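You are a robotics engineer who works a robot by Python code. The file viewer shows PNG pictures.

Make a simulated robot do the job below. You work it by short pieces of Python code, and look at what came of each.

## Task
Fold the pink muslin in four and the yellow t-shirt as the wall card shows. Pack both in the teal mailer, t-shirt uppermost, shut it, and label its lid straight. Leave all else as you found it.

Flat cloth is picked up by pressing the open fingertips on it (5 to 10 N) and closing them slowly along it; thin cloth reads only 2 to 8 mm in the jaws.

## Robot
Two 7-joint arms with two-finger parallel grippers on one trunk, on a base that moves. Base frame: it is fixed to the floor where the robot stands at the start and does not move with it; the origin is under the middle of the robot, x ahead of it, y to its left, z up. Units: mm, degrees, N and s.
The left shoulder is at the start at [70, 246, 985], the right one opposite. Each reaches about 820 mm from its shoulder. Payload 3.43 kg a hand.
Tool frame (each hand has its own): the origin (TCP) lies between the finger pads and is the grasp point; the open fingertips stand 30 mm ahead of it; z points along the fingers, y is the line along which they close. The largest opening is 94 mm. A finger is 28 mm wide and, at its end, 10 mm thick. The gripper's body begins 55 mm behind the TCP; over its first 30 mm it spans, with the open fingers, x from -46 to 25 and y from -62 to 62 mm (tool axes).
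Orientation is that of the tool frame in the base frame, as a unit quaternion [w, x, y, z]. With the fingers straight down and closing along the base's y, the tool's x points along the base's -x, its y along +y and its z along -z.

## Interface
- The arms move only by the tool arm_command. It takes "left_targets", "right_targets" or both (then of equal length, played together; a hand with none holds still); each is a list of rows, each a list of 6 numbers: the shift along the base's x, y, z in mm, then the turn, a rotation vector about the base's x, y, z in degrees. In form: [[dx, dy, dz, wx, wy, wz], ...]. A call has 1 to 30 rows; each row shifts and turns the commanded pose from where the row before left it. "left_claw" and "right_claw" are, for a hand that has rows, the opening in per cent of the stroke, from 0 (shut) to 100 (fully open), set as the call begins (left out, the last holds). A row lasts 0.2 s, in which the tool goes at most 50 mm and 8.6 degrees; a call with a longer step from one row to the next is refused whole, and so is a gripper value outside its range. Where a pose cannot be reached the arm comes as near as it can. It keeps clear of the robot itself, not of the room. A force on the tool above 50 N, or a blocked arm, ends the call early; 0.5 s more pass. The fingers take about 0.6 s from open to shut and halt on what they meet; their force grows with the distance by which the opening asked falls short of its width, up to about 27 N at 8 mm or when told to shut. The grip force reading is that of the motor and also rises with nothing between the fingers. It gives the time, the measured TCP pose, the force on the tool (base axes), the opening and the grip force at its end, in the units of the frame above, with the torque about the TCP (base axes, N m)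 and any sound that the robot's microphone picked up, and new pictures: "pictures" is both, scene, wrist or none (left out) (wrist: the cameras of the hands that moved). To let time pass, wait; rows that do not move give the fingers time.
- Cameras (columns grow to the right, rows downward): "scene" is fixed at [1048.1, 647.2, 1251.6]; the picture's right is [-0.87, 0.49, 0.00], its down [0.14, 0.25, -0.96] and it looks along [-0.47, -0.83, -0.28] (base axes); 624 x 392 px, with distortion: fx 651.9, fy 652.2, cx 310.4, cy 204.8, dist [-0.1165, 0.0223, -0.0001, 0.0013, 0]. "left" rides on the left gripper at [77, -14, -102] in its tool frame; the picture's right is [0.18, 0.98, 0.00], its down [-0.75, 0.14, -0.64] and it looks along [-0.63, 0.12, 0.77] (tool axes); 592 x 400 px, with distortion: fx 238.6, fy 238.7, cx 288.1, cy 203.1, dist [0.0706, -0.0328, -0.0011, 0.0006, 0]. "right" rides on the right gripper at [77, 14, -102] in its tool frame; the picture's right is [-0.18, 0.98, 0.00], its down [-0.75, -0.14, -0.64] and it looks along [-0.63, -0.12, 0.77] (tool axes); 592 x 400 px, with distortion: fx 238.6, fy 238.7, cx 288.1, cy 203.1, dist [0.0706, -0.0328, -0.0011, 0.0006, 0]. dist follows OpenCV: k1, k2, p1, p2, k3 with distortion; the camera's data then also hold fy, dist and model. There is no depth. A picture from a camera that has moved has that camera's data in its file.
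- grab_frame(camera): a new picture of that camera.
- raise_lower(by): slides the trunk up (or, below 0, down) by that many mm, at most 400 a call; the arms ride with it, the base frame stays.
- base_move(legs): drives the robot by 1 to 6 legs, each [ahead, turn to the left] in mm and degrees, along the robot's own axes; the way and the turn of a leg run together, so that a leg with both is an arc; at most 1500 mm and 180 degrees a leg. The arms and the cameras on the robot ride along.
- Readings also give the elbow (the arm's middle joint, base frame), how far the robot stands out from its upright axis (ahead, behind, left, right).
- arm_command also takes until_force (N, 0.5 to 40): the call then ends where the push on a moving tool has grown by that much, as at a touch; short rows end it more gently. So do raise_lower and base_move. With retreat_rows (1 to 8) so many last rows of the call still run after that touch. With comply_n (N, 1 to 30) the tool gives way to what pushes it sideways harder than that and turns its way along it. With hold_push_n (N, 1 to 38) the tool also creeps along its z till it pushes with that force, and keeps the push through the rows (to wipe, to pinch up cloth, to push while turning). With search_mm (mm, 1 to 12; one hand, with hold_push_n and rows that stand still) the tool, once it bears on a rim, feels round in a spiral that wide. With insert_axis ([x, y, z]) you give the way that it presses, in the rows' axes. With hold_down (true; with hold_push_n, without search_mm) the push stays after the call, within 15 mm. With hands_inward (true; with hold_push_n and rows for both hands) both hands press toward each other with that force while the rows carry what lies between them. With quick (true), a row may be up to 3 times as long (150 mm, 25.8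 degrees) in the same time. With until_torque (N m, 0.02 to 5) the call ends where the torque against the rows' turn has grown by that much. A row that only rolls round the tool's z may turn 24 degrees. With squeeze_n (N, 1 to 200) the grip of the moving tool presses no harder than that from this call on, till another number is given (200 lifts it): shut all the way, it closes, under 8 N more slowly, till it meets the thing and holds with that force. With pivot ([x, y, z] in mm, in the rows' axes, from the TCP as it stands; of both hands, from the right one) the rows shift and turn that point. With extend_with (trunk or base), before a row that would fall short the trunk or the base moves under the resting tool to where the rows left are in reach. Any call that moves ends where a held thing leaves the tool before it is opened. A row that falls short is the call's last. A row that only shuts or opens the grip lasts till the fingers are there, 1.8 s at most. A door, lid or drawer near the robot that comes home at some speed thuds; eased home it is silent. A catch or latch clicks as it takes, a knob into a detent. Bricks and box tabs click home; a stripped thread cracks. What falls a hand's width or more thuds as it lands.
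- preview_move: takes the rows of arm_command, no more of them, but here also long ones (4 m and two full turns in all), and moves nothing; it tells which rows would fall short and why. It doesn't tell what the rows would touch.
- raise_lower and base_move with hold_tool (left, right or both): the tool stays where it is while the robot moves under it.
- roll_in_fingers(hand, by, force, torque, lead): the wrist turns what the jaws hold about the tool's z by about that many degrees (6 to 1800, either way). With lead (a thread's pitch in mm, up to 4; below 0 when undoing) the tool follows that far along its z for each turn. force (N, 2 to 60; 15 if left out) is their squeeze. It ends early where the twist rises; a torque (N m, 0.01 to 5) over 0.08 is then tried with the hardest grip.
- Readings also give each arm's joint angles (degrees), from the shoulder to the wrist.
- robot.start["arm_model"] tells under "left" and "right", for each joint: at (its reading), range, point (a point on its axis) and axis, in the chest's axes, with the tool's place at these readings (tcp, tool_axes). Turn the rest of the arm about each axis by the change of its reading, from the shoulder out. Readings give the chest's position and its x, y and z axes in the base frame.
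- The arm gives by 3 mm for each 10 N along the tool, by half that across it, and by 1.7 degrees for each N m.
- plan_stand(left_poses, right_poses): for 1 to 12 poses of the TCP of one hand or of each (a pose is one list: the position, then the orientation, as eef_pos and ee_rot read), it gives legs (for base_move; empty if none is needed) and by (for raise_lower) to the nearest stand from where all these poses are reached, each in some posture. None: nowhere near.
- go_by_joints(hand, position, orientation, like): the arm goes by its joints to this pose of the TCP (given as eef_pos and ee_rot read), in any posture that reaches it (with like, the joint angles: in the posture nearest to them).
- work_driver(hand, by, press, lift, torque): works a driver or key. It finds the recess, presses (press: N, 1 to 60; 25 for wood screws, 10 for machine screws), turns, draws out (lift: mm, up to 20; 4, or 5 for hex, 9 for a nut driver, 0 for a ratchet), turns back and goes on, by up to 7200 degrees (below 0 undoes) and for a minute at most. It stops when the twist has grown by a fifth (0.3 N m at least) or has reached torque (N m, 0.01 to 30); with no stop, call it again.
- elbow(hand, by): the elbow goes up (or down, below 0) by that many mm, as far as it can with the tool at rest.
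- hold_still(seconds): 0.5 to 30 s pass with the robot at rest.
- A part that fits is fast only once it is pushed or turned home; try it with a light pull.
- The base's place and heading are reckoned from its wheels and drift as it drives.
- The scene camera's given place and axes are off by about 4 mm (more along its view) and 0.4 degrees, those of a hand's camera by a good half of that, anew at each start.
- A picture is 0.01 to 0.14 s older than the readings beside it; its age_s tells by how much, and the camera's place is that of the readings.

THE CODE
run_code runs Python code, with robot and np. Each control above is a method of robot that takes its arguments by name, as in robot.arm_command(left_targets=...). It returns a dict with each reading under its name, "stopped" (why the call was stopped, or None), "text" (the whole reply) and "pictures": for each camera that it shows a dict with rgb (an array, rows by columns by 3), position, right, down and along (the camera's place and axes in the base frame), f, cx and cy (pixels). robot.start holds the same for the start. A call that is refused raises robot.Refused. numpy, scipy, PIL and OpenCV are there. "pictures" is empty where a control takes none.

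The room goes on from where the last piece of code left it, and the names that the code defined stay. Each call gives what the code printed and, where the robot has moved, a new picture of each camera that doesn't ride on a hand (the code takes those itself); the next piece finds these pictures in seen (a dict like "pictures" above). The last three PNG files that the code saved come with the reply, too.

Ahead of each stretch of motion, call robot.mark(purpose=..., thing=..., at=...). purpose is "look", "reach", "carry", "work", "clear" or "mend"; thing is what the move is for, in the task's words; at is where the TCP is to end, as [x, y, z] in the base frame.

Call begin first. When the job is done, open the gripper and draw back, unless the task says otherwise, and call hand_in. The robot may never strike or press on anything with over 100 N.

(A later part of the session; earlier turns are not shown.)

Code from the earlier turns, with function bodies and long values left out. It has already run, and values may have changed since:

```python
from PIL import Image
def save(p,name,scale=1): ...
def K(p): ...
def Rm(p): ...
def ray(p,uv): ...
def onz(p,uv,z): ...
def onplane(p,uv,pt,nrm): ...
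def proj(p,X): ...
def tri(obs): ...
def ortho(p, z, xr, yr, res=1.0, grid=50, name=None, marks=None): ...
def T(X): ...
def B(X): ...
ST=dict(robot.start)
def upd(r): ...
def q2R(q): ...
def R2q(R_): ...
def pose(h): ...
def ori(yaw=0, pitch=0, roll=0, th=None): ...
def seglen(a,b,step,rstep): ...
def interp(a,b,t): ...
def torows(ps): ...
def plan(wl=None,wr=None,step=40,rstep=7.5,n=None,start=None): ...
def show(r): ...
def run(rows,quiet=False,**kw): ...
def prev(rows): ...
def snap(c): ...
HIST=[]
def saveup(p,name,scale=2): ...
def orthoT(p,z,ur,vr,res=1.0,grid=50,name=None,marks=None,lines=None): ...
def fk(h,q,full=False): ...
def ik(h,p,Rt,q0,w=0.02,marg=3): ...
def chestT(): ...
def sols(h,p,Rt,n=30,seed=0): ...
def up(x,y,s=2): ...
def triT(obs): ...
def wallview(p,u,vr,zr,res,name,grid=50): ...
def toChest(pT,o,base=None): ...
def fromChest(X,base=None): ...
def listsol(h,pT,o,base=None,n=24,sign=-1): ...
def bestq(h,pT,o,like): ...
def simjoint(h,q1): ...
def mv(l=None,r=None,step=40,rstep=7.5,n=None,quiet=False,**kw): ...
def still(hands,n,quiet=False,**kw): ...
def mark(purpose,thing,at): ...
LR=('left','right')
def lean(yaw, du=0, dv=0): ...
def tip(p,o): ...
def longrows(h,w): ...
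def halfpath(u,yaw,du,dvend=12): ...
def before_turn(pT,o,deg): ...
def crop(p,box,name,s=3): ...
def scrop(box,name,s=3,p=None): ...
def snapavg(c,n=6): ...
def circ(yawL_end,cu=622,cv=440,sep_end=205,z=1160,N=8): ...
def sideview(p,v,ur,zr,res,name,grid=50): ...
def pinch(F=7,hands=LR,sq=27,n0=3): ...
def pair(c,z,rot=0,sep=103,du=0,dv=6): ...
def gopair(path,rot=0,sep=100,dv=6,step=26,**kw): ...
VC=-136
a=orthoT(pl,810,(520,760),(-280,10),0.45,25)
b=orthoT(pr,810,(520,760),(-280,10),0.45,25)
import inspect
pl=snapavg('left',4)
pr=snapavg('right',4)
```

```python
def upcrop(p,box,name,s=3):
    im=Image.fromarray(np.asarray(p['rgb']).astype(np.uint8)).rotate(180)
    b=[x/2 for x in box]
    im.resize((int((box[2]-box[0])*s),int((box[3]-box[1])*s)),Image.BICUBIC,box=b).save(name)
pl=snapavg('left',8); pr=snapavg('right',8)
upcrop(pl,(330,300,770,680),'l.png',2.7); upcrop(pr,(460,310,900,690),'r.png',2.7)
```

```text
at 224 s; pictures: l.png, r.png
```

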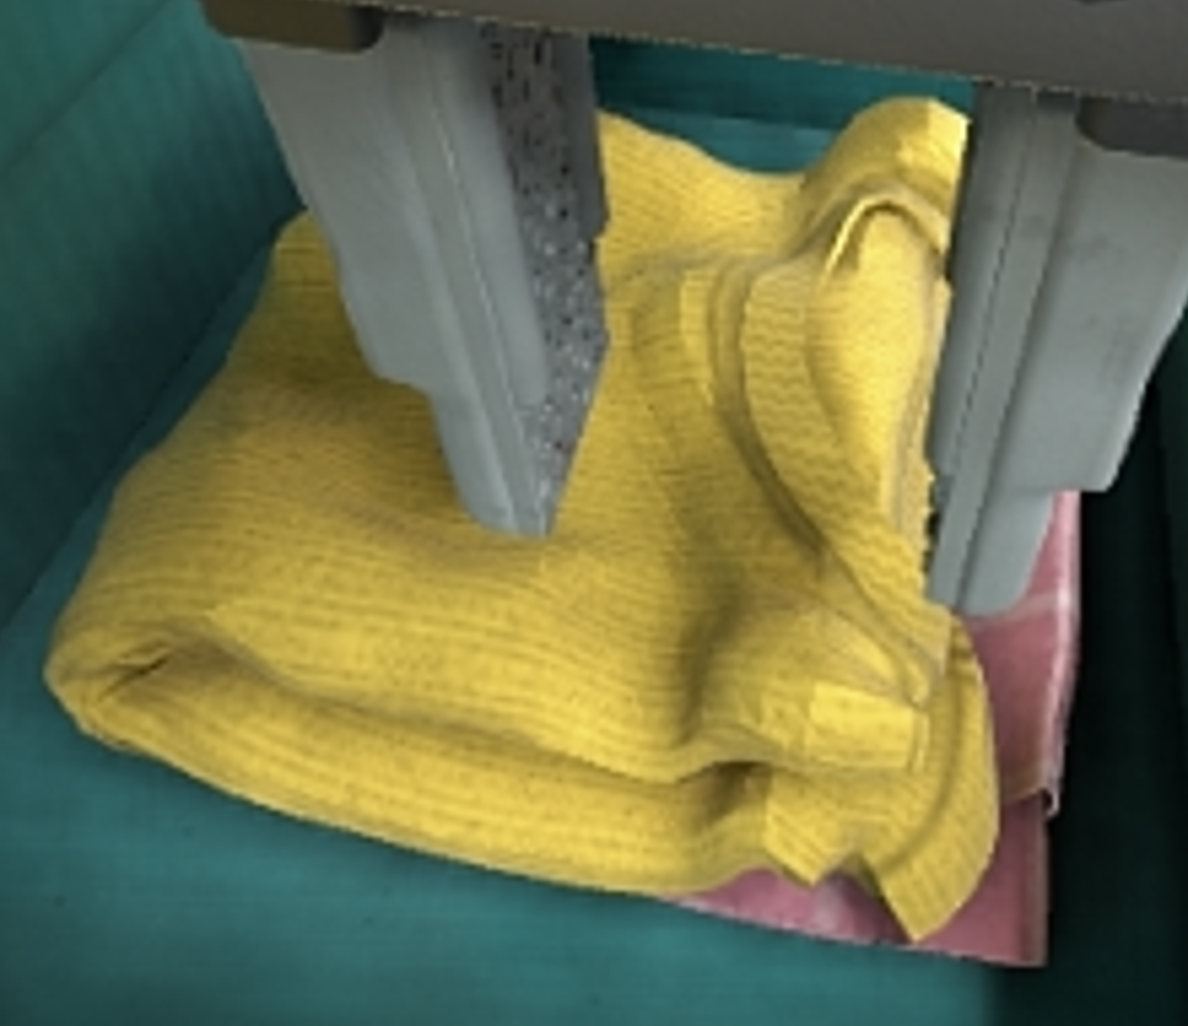

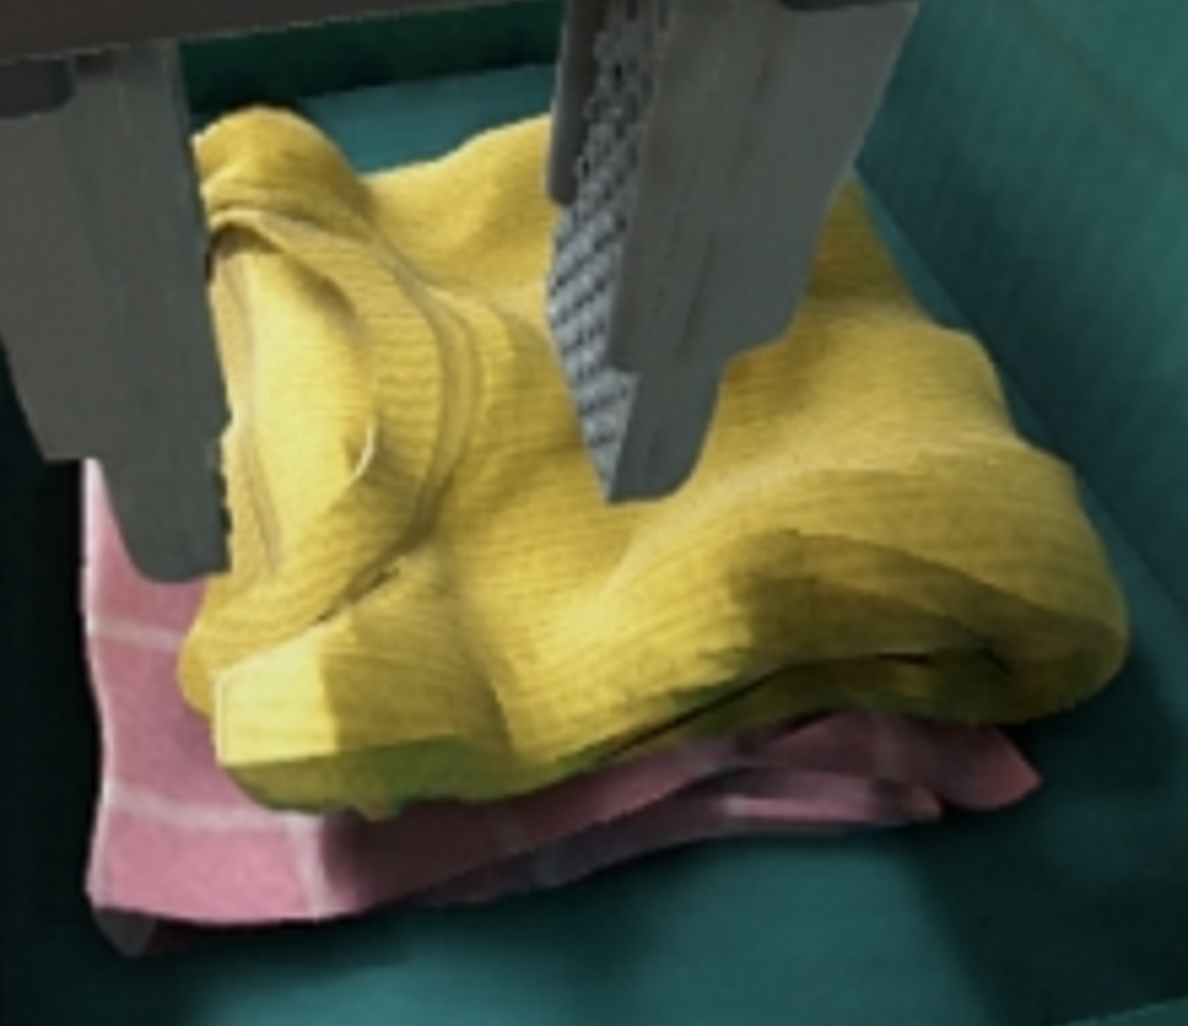

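```python
Lc=lambda x,y: up(330+x/2.7,300+y/2.7)
Rc=lambda x,y: up(460+x/2.7,310+y/2.7)
for n,a,b in [('L shoulder end',(920,768),(195,140)),('L ridge top',(812,745),(265,108)),('R ridge top',(925,100),(328,750)),('R shoulder end',(968,125),(220,768)),
              ('collar R top',(885,195),(300,630)),('collar L top',(860,640),(235,215)),('collar mid low',(720,380),(470,390)),('valley R',(790,178),(515,770)),('valley L',(670,775),(375,178))]:
    print(n,triT([(pl,Lc(*a)),(pr,Rc(*b))]))
for n,a in [('hem corner L',(918,940)),('hem mid',(998,810)),('muslin corner L',(1047,965))]:
    for z in (786,792,800): print(n,z,T(onz(pl,Lc(*a),z)).round(1))
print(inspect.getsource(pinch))
print(ST)
```

```text
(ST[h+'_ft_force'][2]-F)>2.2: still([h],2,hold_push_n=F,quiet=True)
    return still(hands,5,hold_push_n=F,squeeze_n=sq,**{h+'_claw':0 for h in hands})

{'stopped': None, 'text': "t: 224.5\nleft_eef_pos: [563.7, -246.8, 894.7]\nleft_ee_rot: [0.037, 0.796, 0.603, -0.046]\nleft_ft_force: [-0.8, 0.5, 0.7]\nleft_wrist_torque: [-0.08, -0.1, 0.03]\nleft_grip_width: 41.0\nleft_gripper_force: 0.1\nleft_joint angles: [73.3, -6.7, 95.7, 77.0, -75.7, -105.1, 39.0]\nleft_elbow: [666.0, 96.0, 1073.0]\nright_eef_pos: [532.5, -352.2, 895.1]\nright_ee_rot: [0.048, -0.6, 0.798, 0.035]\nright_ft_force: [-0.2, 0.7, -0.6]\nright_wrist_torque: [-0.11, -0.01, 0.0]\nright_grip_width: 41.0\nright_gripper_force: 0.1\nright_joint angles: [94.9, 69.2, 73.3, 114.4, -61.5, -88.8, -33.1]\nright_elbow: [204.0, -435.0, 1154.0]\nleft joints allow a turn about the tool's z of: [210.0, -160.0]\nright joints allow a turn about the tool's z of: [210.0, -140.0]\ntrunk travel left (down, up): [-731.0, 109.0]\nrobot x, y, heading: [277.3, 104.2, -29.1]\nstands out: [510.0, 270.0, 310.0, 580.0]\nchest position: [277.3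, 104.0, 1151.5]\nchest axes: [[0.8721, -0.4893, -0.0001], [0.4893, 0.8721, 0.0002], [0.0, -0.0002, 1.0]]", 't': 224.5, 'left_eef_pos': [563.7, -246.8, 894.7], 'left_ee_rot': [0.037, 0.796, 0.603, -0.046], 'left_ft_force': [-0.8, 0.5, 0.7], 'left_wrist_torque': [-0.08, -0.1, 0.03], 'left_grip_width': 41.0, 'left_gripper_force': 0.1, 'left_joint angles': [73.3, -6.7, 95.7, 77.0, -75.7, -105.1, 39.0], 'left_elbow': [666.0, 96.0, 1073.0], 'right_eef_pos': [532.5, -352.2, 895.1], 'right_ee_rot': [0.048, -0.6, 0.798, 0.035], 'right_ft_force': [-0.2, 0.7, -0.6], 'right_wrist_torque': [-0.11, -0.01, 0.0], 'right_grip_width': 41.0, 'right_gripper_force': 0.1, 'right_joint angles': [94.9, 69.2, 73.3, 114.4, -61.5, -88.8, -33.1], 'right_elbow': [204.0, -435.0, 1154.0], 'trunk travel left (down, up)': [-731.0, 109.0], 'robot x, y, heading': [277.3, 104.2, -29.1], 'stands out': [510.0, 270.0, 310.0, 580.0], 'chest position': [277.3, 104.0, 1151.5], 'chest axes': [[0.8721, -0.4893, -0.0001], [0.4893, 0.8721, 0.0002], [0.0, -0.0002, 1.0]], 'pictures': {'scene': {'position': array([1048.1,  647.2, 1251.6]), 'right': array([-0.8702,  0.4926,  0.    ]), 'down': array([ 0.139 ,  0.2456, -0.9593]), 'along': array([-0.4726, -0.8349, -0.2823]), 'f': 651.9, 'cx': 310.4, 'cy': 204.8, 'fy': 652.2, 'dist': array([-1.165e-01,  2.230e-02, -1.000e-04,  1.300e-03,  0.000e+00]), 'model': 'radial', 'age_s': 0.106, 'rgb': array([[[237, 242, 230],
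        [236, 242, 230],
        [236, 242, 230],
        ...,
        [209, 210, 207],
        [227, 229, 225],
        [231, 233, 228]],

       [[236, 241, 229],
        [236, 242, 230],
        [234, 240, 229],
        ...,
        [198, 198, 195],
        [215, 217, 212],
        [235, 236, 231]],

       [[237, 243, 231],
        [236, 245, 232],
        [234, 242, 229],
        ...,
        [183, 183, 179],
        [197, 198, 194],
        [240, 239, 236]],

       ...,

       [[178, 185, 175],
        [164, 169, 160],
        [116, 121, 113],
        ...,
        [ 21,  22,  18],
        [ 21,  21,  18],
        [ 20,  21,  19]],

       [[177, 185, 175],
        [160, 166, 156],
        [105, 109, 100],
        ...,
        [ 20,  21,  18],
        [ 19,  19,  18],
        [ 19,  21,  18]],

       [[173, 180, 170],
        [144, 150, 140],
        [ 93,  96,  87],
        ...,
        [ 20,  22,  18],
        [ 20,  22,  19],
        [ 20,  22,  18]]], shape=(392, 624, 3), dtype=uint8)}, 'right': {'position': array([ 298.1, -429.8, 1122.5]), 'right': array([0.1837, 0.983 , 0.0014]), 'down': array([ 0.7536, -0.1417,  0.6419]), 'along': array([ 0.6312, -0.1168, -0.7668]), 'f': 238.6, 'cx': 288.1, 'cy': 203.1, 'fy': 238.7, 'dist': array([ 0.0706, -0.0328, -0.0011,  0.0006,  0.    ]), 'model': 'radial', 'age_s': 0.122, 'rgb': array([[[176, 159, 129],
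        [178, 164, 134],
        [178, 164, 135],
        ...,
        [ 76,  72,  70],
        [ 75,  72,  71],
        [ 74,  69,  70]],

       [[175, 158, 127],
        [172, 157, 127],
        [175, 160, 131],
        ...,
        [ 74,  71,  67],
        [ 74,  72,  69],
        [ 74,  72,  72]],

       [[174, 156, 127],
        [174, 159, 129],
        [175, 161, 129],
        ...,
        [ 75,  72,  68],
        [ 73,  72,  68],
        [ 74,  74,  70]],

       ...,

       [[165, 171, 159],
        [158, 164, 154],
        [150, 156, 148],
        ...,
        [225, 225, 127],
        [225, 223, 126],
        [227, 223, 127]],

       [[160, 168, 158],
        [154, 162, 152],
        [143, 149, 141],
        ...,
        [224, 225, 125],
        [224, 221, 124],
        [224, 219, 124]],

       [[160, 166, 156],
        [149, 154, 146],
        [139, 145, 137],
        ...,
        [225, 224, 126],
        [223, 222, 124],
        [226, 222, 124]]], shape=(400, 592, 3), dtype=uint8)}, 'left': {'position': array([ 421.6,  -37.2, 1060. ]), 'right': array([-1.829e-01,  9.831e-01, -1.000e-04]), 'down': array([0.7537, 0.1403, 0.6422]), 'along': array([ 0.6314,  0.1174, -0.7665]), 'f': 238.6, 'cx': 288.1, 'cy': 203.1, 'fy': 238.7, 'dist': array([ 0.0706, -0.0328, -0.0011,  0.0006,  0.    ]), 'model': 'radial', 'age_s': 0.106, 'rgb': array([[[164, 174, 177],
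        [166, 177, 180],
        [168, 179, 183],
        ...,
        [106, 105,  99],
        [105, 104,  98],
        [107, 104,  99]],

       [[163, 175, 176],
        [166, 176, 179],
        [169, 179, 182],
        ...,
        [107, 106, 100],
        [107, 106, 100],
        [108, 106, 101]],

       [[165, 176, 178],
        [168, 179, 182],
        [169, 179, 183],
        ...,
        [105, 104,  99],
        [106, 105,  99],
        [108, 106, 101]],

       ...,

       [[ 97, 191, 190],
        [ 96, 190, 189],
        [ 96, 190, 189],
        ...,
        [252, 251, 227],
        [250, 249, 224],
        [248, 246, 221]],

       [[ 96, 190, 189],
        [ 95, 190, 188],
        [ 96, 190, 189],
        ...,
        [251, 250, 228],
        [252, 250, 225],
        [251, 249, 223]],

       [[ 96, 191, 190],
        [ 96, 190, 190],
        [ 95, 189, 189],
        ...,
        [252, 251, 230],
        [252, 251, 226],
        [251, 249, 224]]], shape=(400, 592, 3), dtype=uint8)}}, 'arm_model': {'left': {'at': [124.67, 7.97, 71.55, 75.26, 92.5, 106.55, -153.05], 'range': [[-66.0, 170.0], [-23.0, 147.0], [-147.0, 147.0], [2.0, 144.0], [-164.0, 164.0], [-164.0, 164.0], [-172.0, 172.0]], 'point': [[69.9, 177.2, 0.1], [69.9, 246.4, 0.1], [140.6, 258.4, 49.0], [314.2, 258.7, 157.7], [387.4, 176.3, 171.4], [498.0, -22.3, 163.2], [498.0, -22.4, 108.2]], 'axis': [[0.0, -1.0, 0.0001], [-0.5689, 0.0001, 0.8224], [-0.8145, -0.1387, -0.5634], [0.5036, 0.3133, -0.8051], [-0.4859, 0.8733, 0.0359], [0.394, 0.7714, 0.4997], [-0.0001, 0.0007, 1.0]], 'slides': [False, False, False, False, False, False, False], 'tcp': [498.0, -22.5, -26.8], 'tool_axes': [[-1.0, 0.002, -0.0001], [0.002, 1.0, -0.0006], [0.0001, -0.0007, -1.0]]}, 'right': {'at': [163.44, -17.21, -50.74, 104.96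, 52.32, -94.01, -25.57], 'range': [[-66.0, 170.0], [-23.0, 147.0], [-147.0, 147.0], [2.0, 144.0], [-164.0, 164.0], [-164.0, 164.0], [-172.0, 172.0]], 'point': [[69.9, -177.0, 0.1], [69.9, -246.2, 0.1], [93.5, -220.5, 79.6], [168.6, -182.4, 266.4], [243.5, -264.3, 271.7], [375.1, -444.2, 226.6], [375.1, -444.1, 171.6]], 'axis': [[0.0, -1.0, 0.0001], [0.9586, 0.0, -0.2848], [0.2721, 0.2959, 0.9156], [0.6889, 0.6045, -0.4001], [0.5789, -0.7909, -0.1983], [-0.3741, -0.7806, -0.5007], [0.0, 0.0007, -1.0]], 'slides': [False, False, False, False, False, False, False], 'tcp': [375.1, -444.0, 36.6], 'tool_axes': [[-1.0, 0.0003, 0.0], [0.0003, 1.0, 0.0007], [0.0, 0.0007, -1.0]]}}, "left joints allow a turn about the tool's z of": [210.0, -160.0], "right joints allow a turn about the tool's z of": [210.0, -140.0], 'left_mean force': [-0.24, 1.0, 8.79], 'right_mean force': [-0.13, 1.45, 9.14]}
at 224 s; pictures: none, as the robot has not moved
```

```python
for n,a,b in [('L shoulder end',(920,768),(195,140)),('L ridge top',(812,745),(265,108)),('R ridge top',(925,100),(328,750)),('R shoulder end',(968,125),(220,768)),
              ('collar R top',(885,195),(300,630)),('collar L top',(860,640),(235,215)),('collar mid low',(720,380),(470,390)),('valley R',(790,178),(515,770)),('valley L',(670,775),(375,178))]:
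    X,e=triT([(pl,Lc(*a)),(pr,Rc(*b))]); print(n,X.round(1),np.round(e,1))
for n,a in [('hem corner L',(918,940)),('hem mid',(998,810)),('muslin corner L',(1047,965))]:
    print(n,[T(onz(pl,Lc(*a),z)).round(1) for z in (786,792,800)])
```

```text
L shoulder end [586.1 -74.3 821. ] [1.8 1.8]
L ridge top [600.7 -72.5 825.3] [2. 2.]
R ridge top [ 596.3 -206.9  830.5] [0.3 0.3]
R shoulder end [ 585.  -205.1  827.3] [2.4 2.4]
collar R top [ 598.1 -185.8  822.3] [3.4 3.4]
collar L top [594.  -93.4 816.6] [0.3 0.3]
collar mid low [ 627.2 -141.6  812.3] [2.1 2.1]
valley R [ 622.1 -204.   807.6] [0.7 0.7]
valley L [621.3 -74.7 804.1] [2.9 2.9]
hem corner L [array([580.3, -66.4, 786. ]), array([580.7, -64.2, 792. ]), array([581.3, -61.3, 800. ])]
hem mid [array([569.8, -87.2, 786. ]), array([570.5, -84.4, 792. ]), array([571.5, -80.7, 800. ])]
muslin corner L [array([562.1, -66.9, 786. ]), array([563. , -64.7, 792. ]), array([564.3, -61.8, 800. ])]
at 224 s; pictures: none, as the robot has not moved
```

```python
mark('work','yellow t-shirt: smooth the ridge at its collar end',(597,-137,829))
r=gopair([((604,-137.5),834,0),((600,-137.5),815,0),((596,-137.5),800,0)],sep=104,dv=6,step=14,left_claw=8,right_claw=8)
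r=still(LR,2)
pl=snapavg('left',4); pr=snapavg('right',4)
saveup(pl,'l.png'); saveup(pr,'r.png')
```

```text
t=226.2 stopped=None
 left T[596.2 -82.4 830.1] z[-0.   -0.1  -0.99] y[ 1. -0. -0.] F[-1.  -0.2  2.8] w7.8 g0.1 J[  66   -8   92   74  -84 -100   35]
 right T[ 596.4 -192.1  830.2] z[-0.    0.1  -0.99] y[-1.   -0.01  0.  ] F[0.4 0.7 1.5] w7.7 g0.1 J[ 89  68  69 113 -72 -79 -36] 
 left joints allow a turn about the tool's z of: [200.0, -140.0] | right joints allow a turn about the tool's z of: [210.0, -130.0]
t=226.7 stopped=None
 left T[596.  -82.3 830.2] z[-0.   -0.1  -0.99] y[ 1. -0. -0.] F[-0.9 -0.2  2.7] w7.8 g0.1 J[  66   -8   92   74  -84 -100   35]
 right T[ 596.4 -192.1  830.3] z[-0.    0.1  -0.99] y[-1.   -0.01  0.  ] F[0.2 0.6 1.5] w7.7 g0.1 J[ 89  68  69 113 -72 -79 -36] 
 left joints allow a turn about the tool's z of: [200.0, -140.0] | right joints allow a turn about the tool's z of: [210.0, -130.0]
at 227 s; pictures: scene, l.png, r.png
```

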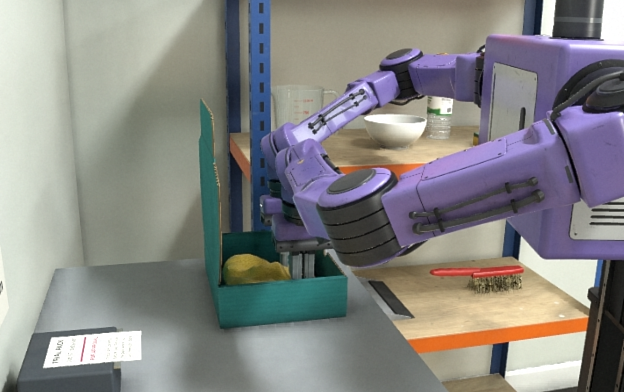

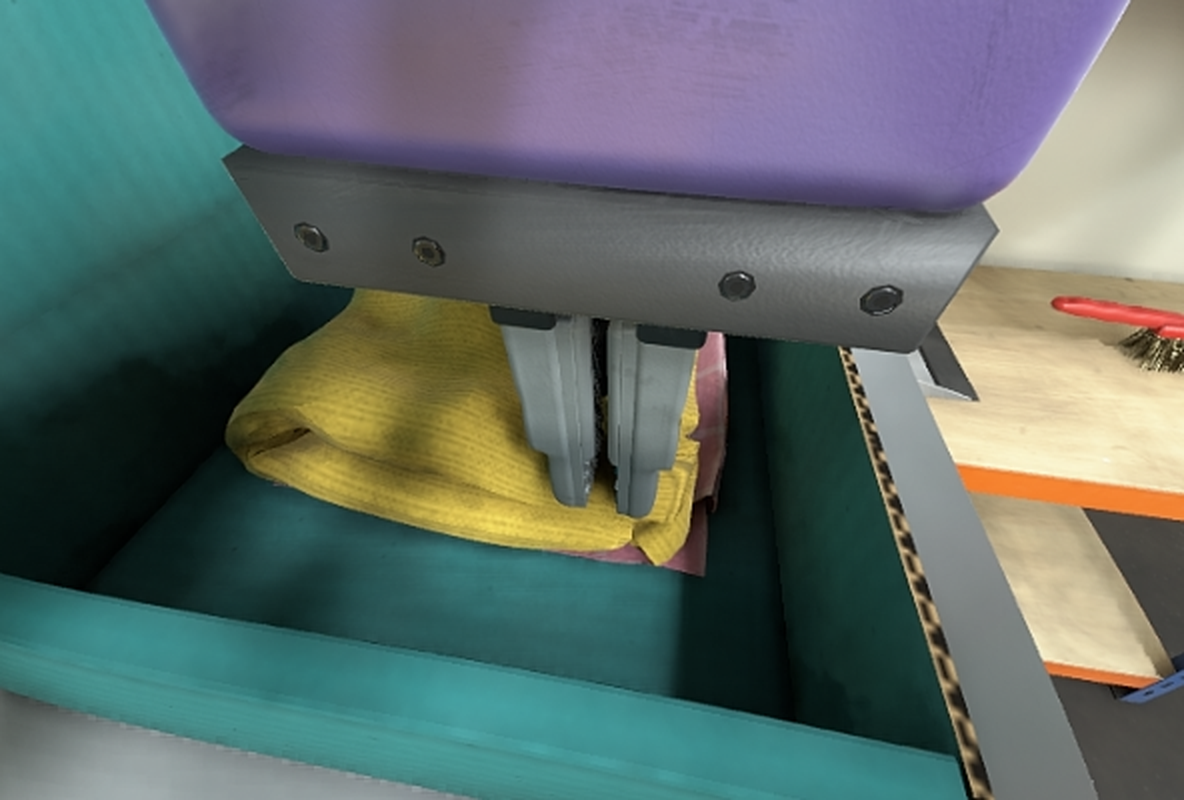

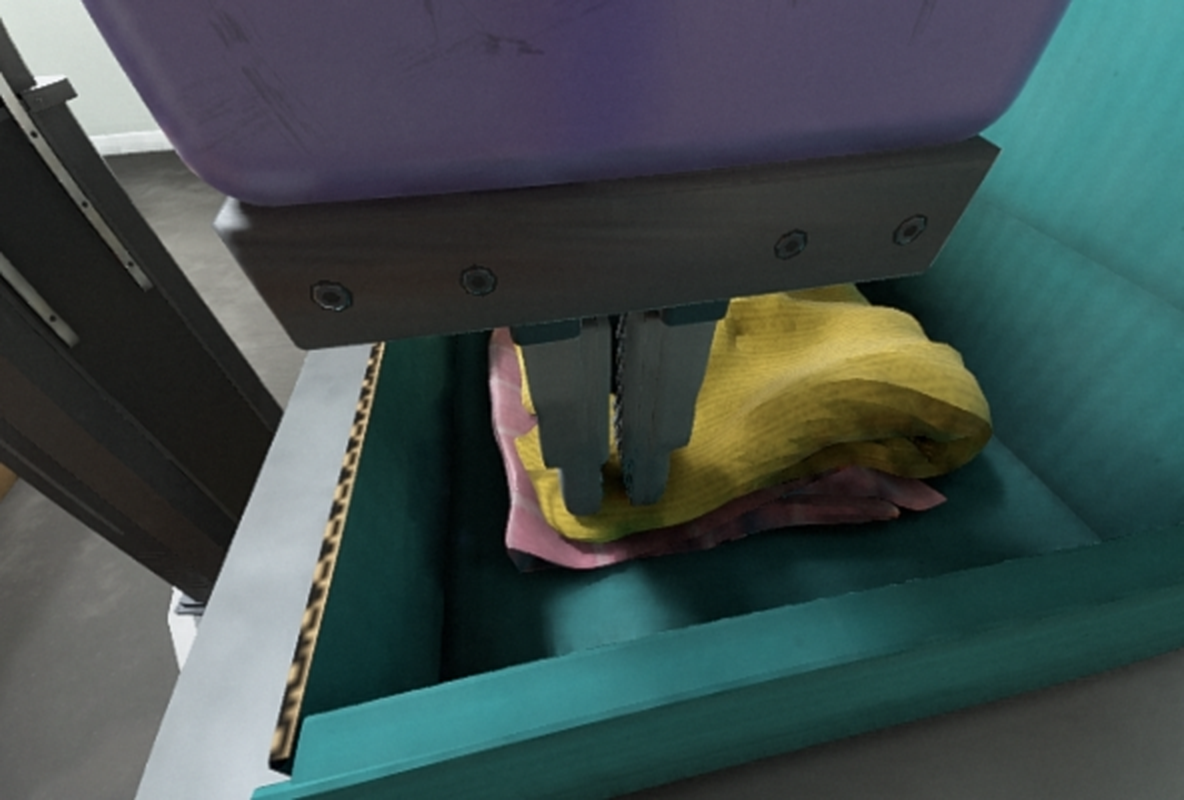

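```python
d=B(np.array([-4.5,0,-0.3]))-B(np.zeros(3))
rows={'left_targets':[list(d)+[0,0,0]]*2+[[0]*6],'right_targets':[list(d)+[0,0,0]]*2+[[0]*6]}
r=run(rows,left_claw=32,right_claw=32)
pl=snapavg('left',6); pr=snapavg('right',6)
upcrop(pl,(200,260,800,620),'l.png',2); upcrop(pr,(420,260,1020,620),'r.png',2)
```

```text
t=231.2 stopped=None
 left T[587.2 -82.1 829.6] z[-0.  -0.1 -1. ] y[ 1. -0. -0.] F[ 0.4 -0.4  2.3] w29.9 g0.3 J[  66   -8   91   75  -84 -100   37]
 right T[ 588.  -192.4  829.6] z[-0.    0.1  -0.99] y[-1.   -0.01  0.  ] F[0.4 0.9 0.1] w29.8 g0.6 J[ 89  70  69 115 -72 -79 -36] 
 left joints allow a turn about the tool's z of: [210.0, -150.0] | right joints allow a turn about the tool's z of: [210.0, -130.0]
at 232 s; pictures: scene, l.png, r.png
```

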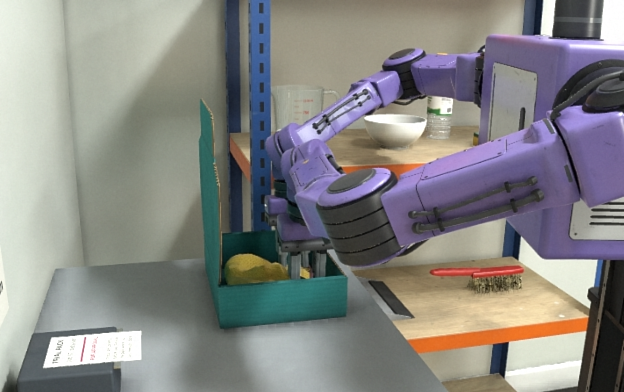

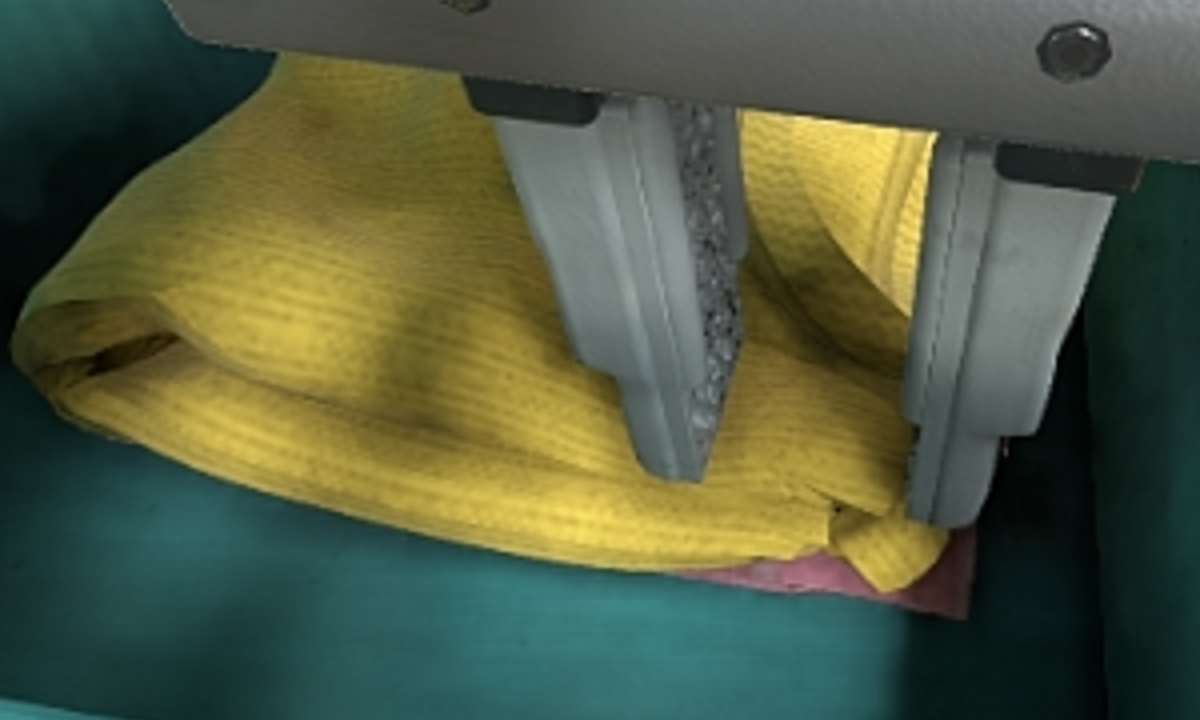

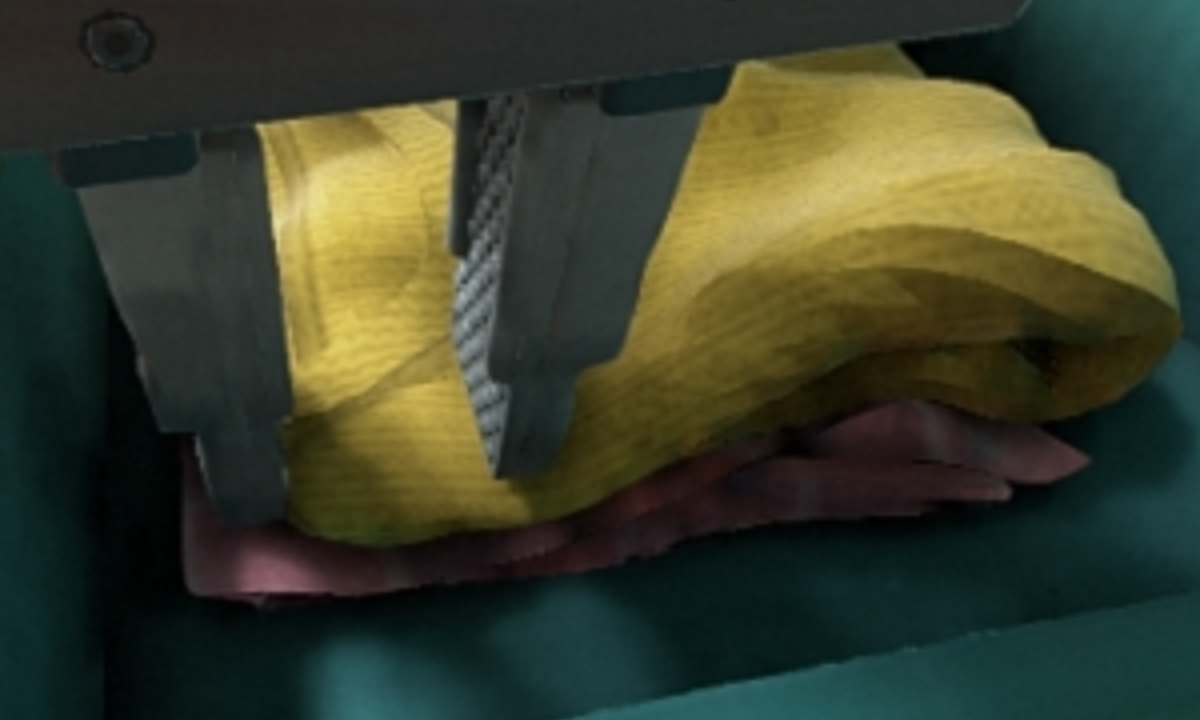

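```python
mark('clear','yellow t-shirt',(590,-137,910))
r=gopair([((587,-137.5),830,0),((590,-137.5),880,0)],sep=104,dv=6,step=30)
pl=snapavg('left',6); pr=snapavg('right',6)
saveup(pl,'l.png'); saveup(pr,'r.png')
a=orthoT(pl,803,(520,760),(-290,10),0.5,50); b=orthoT(pr,803,(520,760),(-290,10),0.5,50)
Image.fromarray(np.hstack([a,b])).save('o.png')
```

```text
t=232.9 stopped=None
 left T[590.2 -82.6 909.7] z[ 0.   -0.1  -0.99] y[1. 0. 0.] F[-0.9  0.4 -0.1] w29.8 g0.1 J[  74   -8   96   79  -73 -109   44]
 right T[ 589.5 -192.5  908.9] z[-0.    0.1  -0.99] y[-1.  0.  0.] F[-0.1  1.  -0.6] w29.8 g0.1 J[ 98  73  72 119 -61 -92 -31] 
 left joints allow a turn about the tool's z of: [220.0, -150.0] | right joints allow a turn about the tool's z of: [300.0, -140.0]
at 233 s; pictures: scene, l.png, r.png, o.png
```

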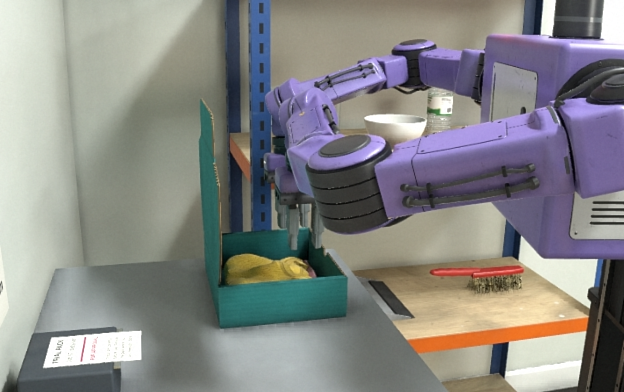

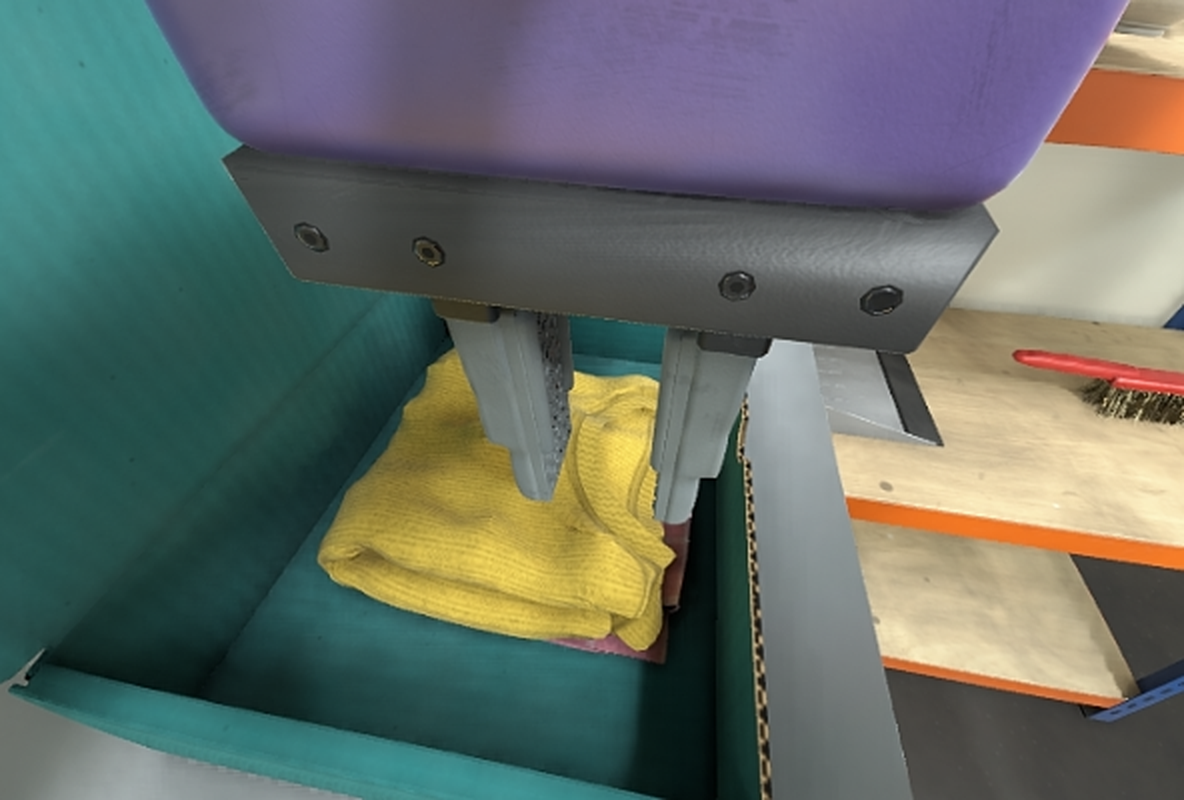

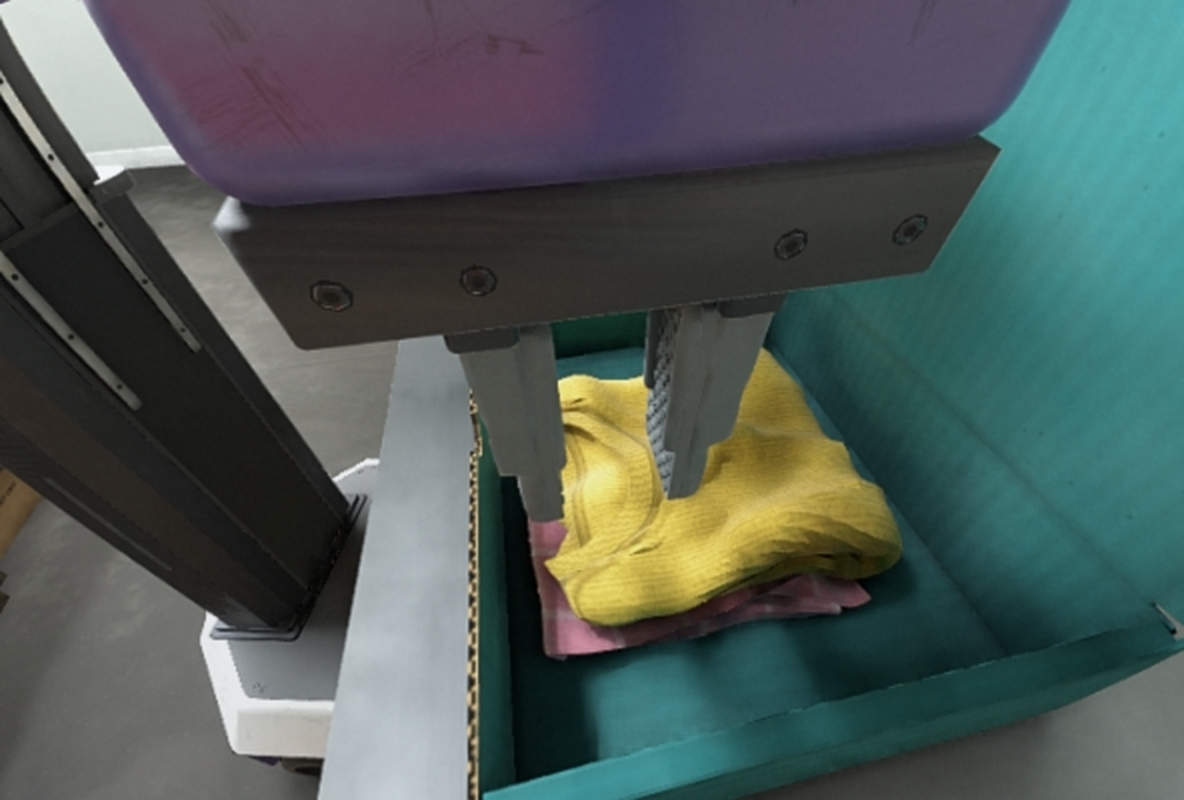

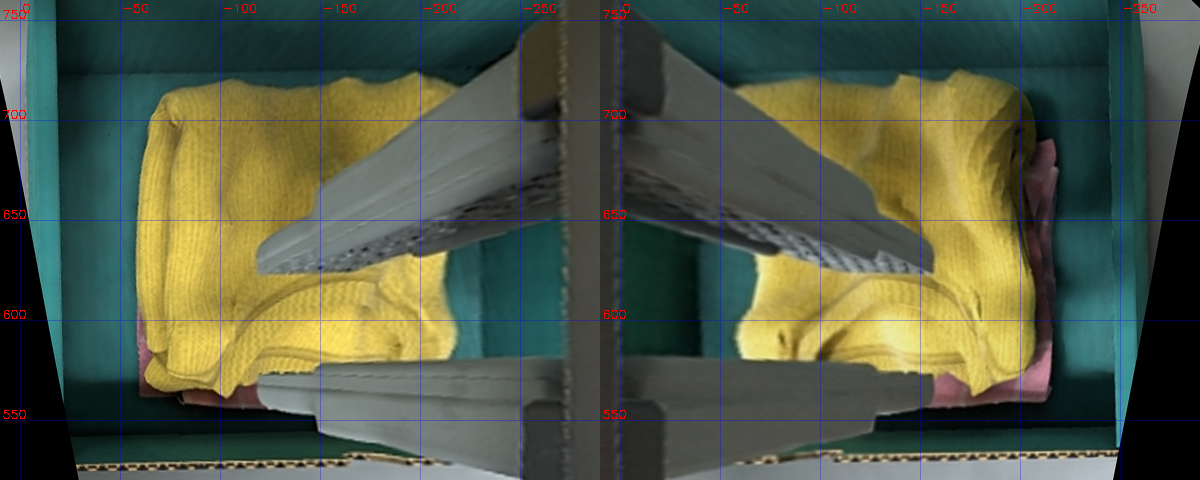

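```python
pl=snapavg('left',10); pr=snapavg('right',10)
upcrop(pl,(300,330,720,680),'l.png',2.8); upcrop(pr,(500,330,920,680),'r.png',2.8)
ps=snapavg('scene',10); scrop((205,225,355,330),'s.png',7,ps)
```

```text
at 233 s; pictures: l.png, r.png, s.png
```

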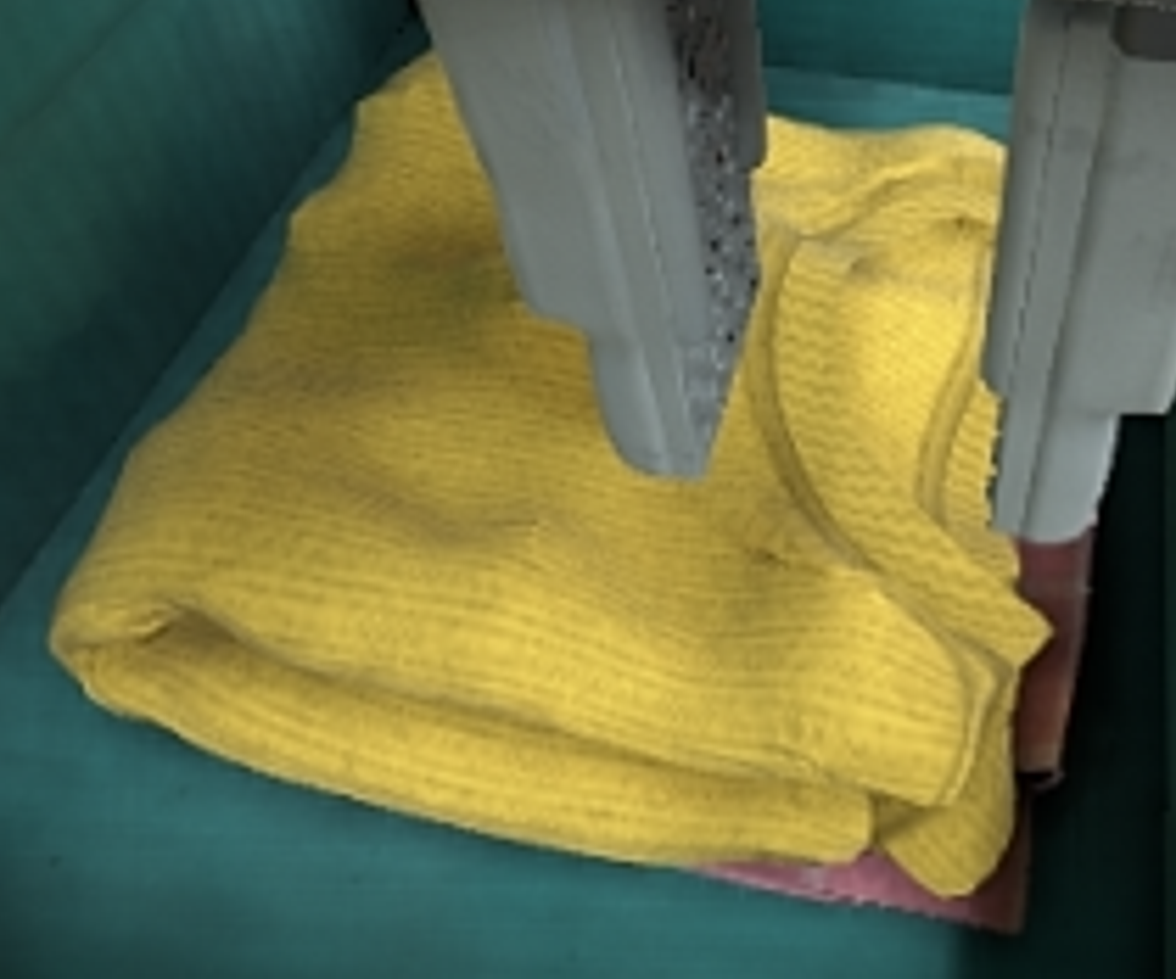

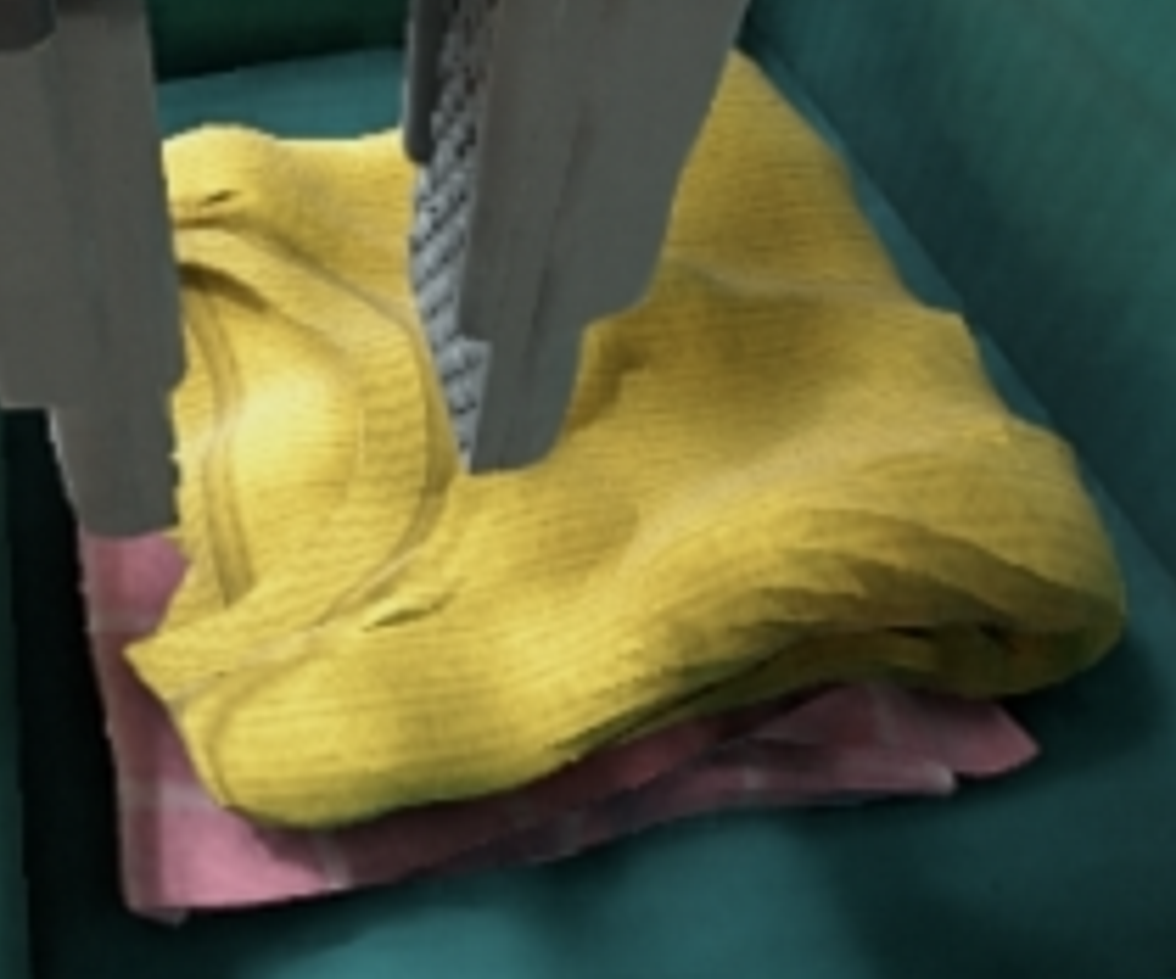

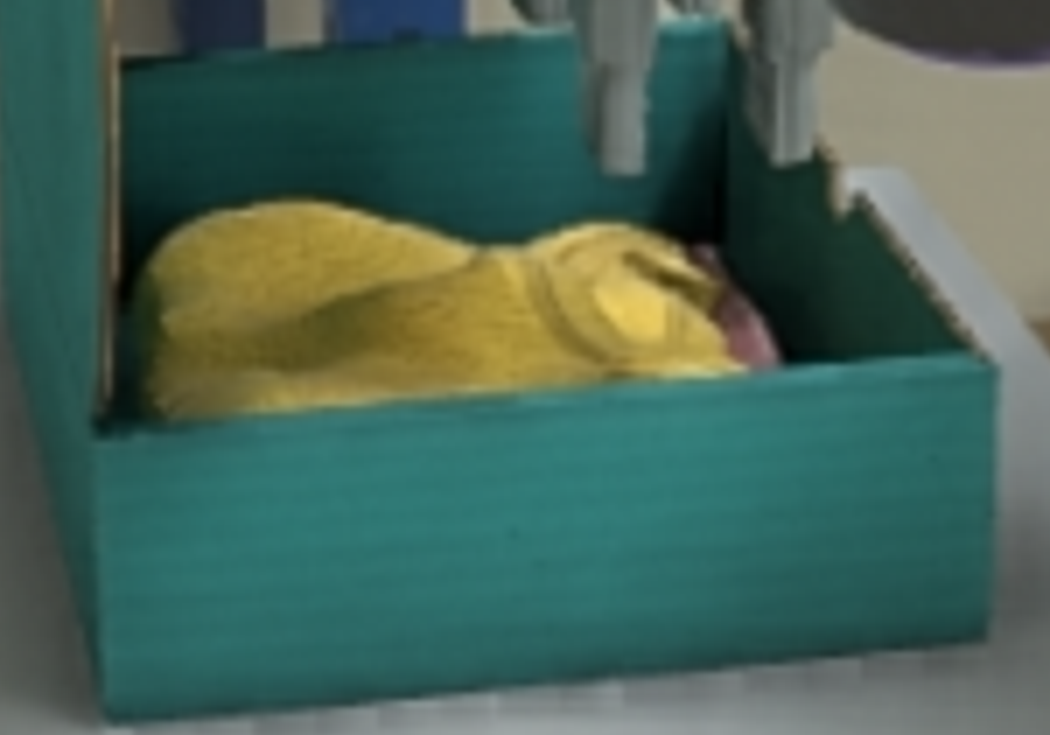

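```python
print([(i,c,t) for i,(c,t,p) in enumerate(HIST) if t and t>175 and c!='scene'])
```

```text
[(86, 'left', 180.9), (87, 'right', 180.9), (88, 'left', 183.8), (89, 'right', 183.8), (91, 'left', 188.6), (92, 'right', 188.6), (94, 'left', 191.2), (95, 'right', 191.2), (96, 'left', 193.9), (97, 'right', 193.9), (98, 'left', 197.4), (99, 'right', 197.4), (100, 'left', 201.6), (101, 'right', 201.6), (102, 'left', 203.9), (103, 'right', 203.9), (104, 'left', 205.6), (105, 'right', 205.6), (106, 'left', 209.9), (107, 'right', 209.9), (109, 'left', 216.2), (110, 'right', 216.2), (112, 'left', 219.5), (113, 'right', 219.5), (114, 'left', 224.5), (115, 'right', 224.5), (116, 'left', 224.5), (117, 'right', 224.5), (119, 'left', 224.5), (120, 'right', 224.5), (121, 'left', 226.7), (122, 'right', 226.7), (123, 'left', 231.2), (124, 'right', 231.2), (125, 'left', 232.9), (126, 'right', 232.9), (127, 'left', 232.9), (128, 'right', 232.9)]
at 233 s; pictures: none, as the robot has not moved
```

```python
def U2(p): return np.asarray(p['rgb']).astype(np.uint8)[::-1,::-1]
Image.fromarray(np.vstack([np.hstack([U2(HIST[i][2]),U2(HIST[i+1][2])]) for i in (96,98,100)])).save('a.png')
Image.fromarray(np.vstack([np.hstack([U2(HIST[i][2]),U2(HIST[i+1][2])]) for i in (102,104,106)])).save('b.png')
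```

```text
at 233 s; pictures: a.png, b.png
```

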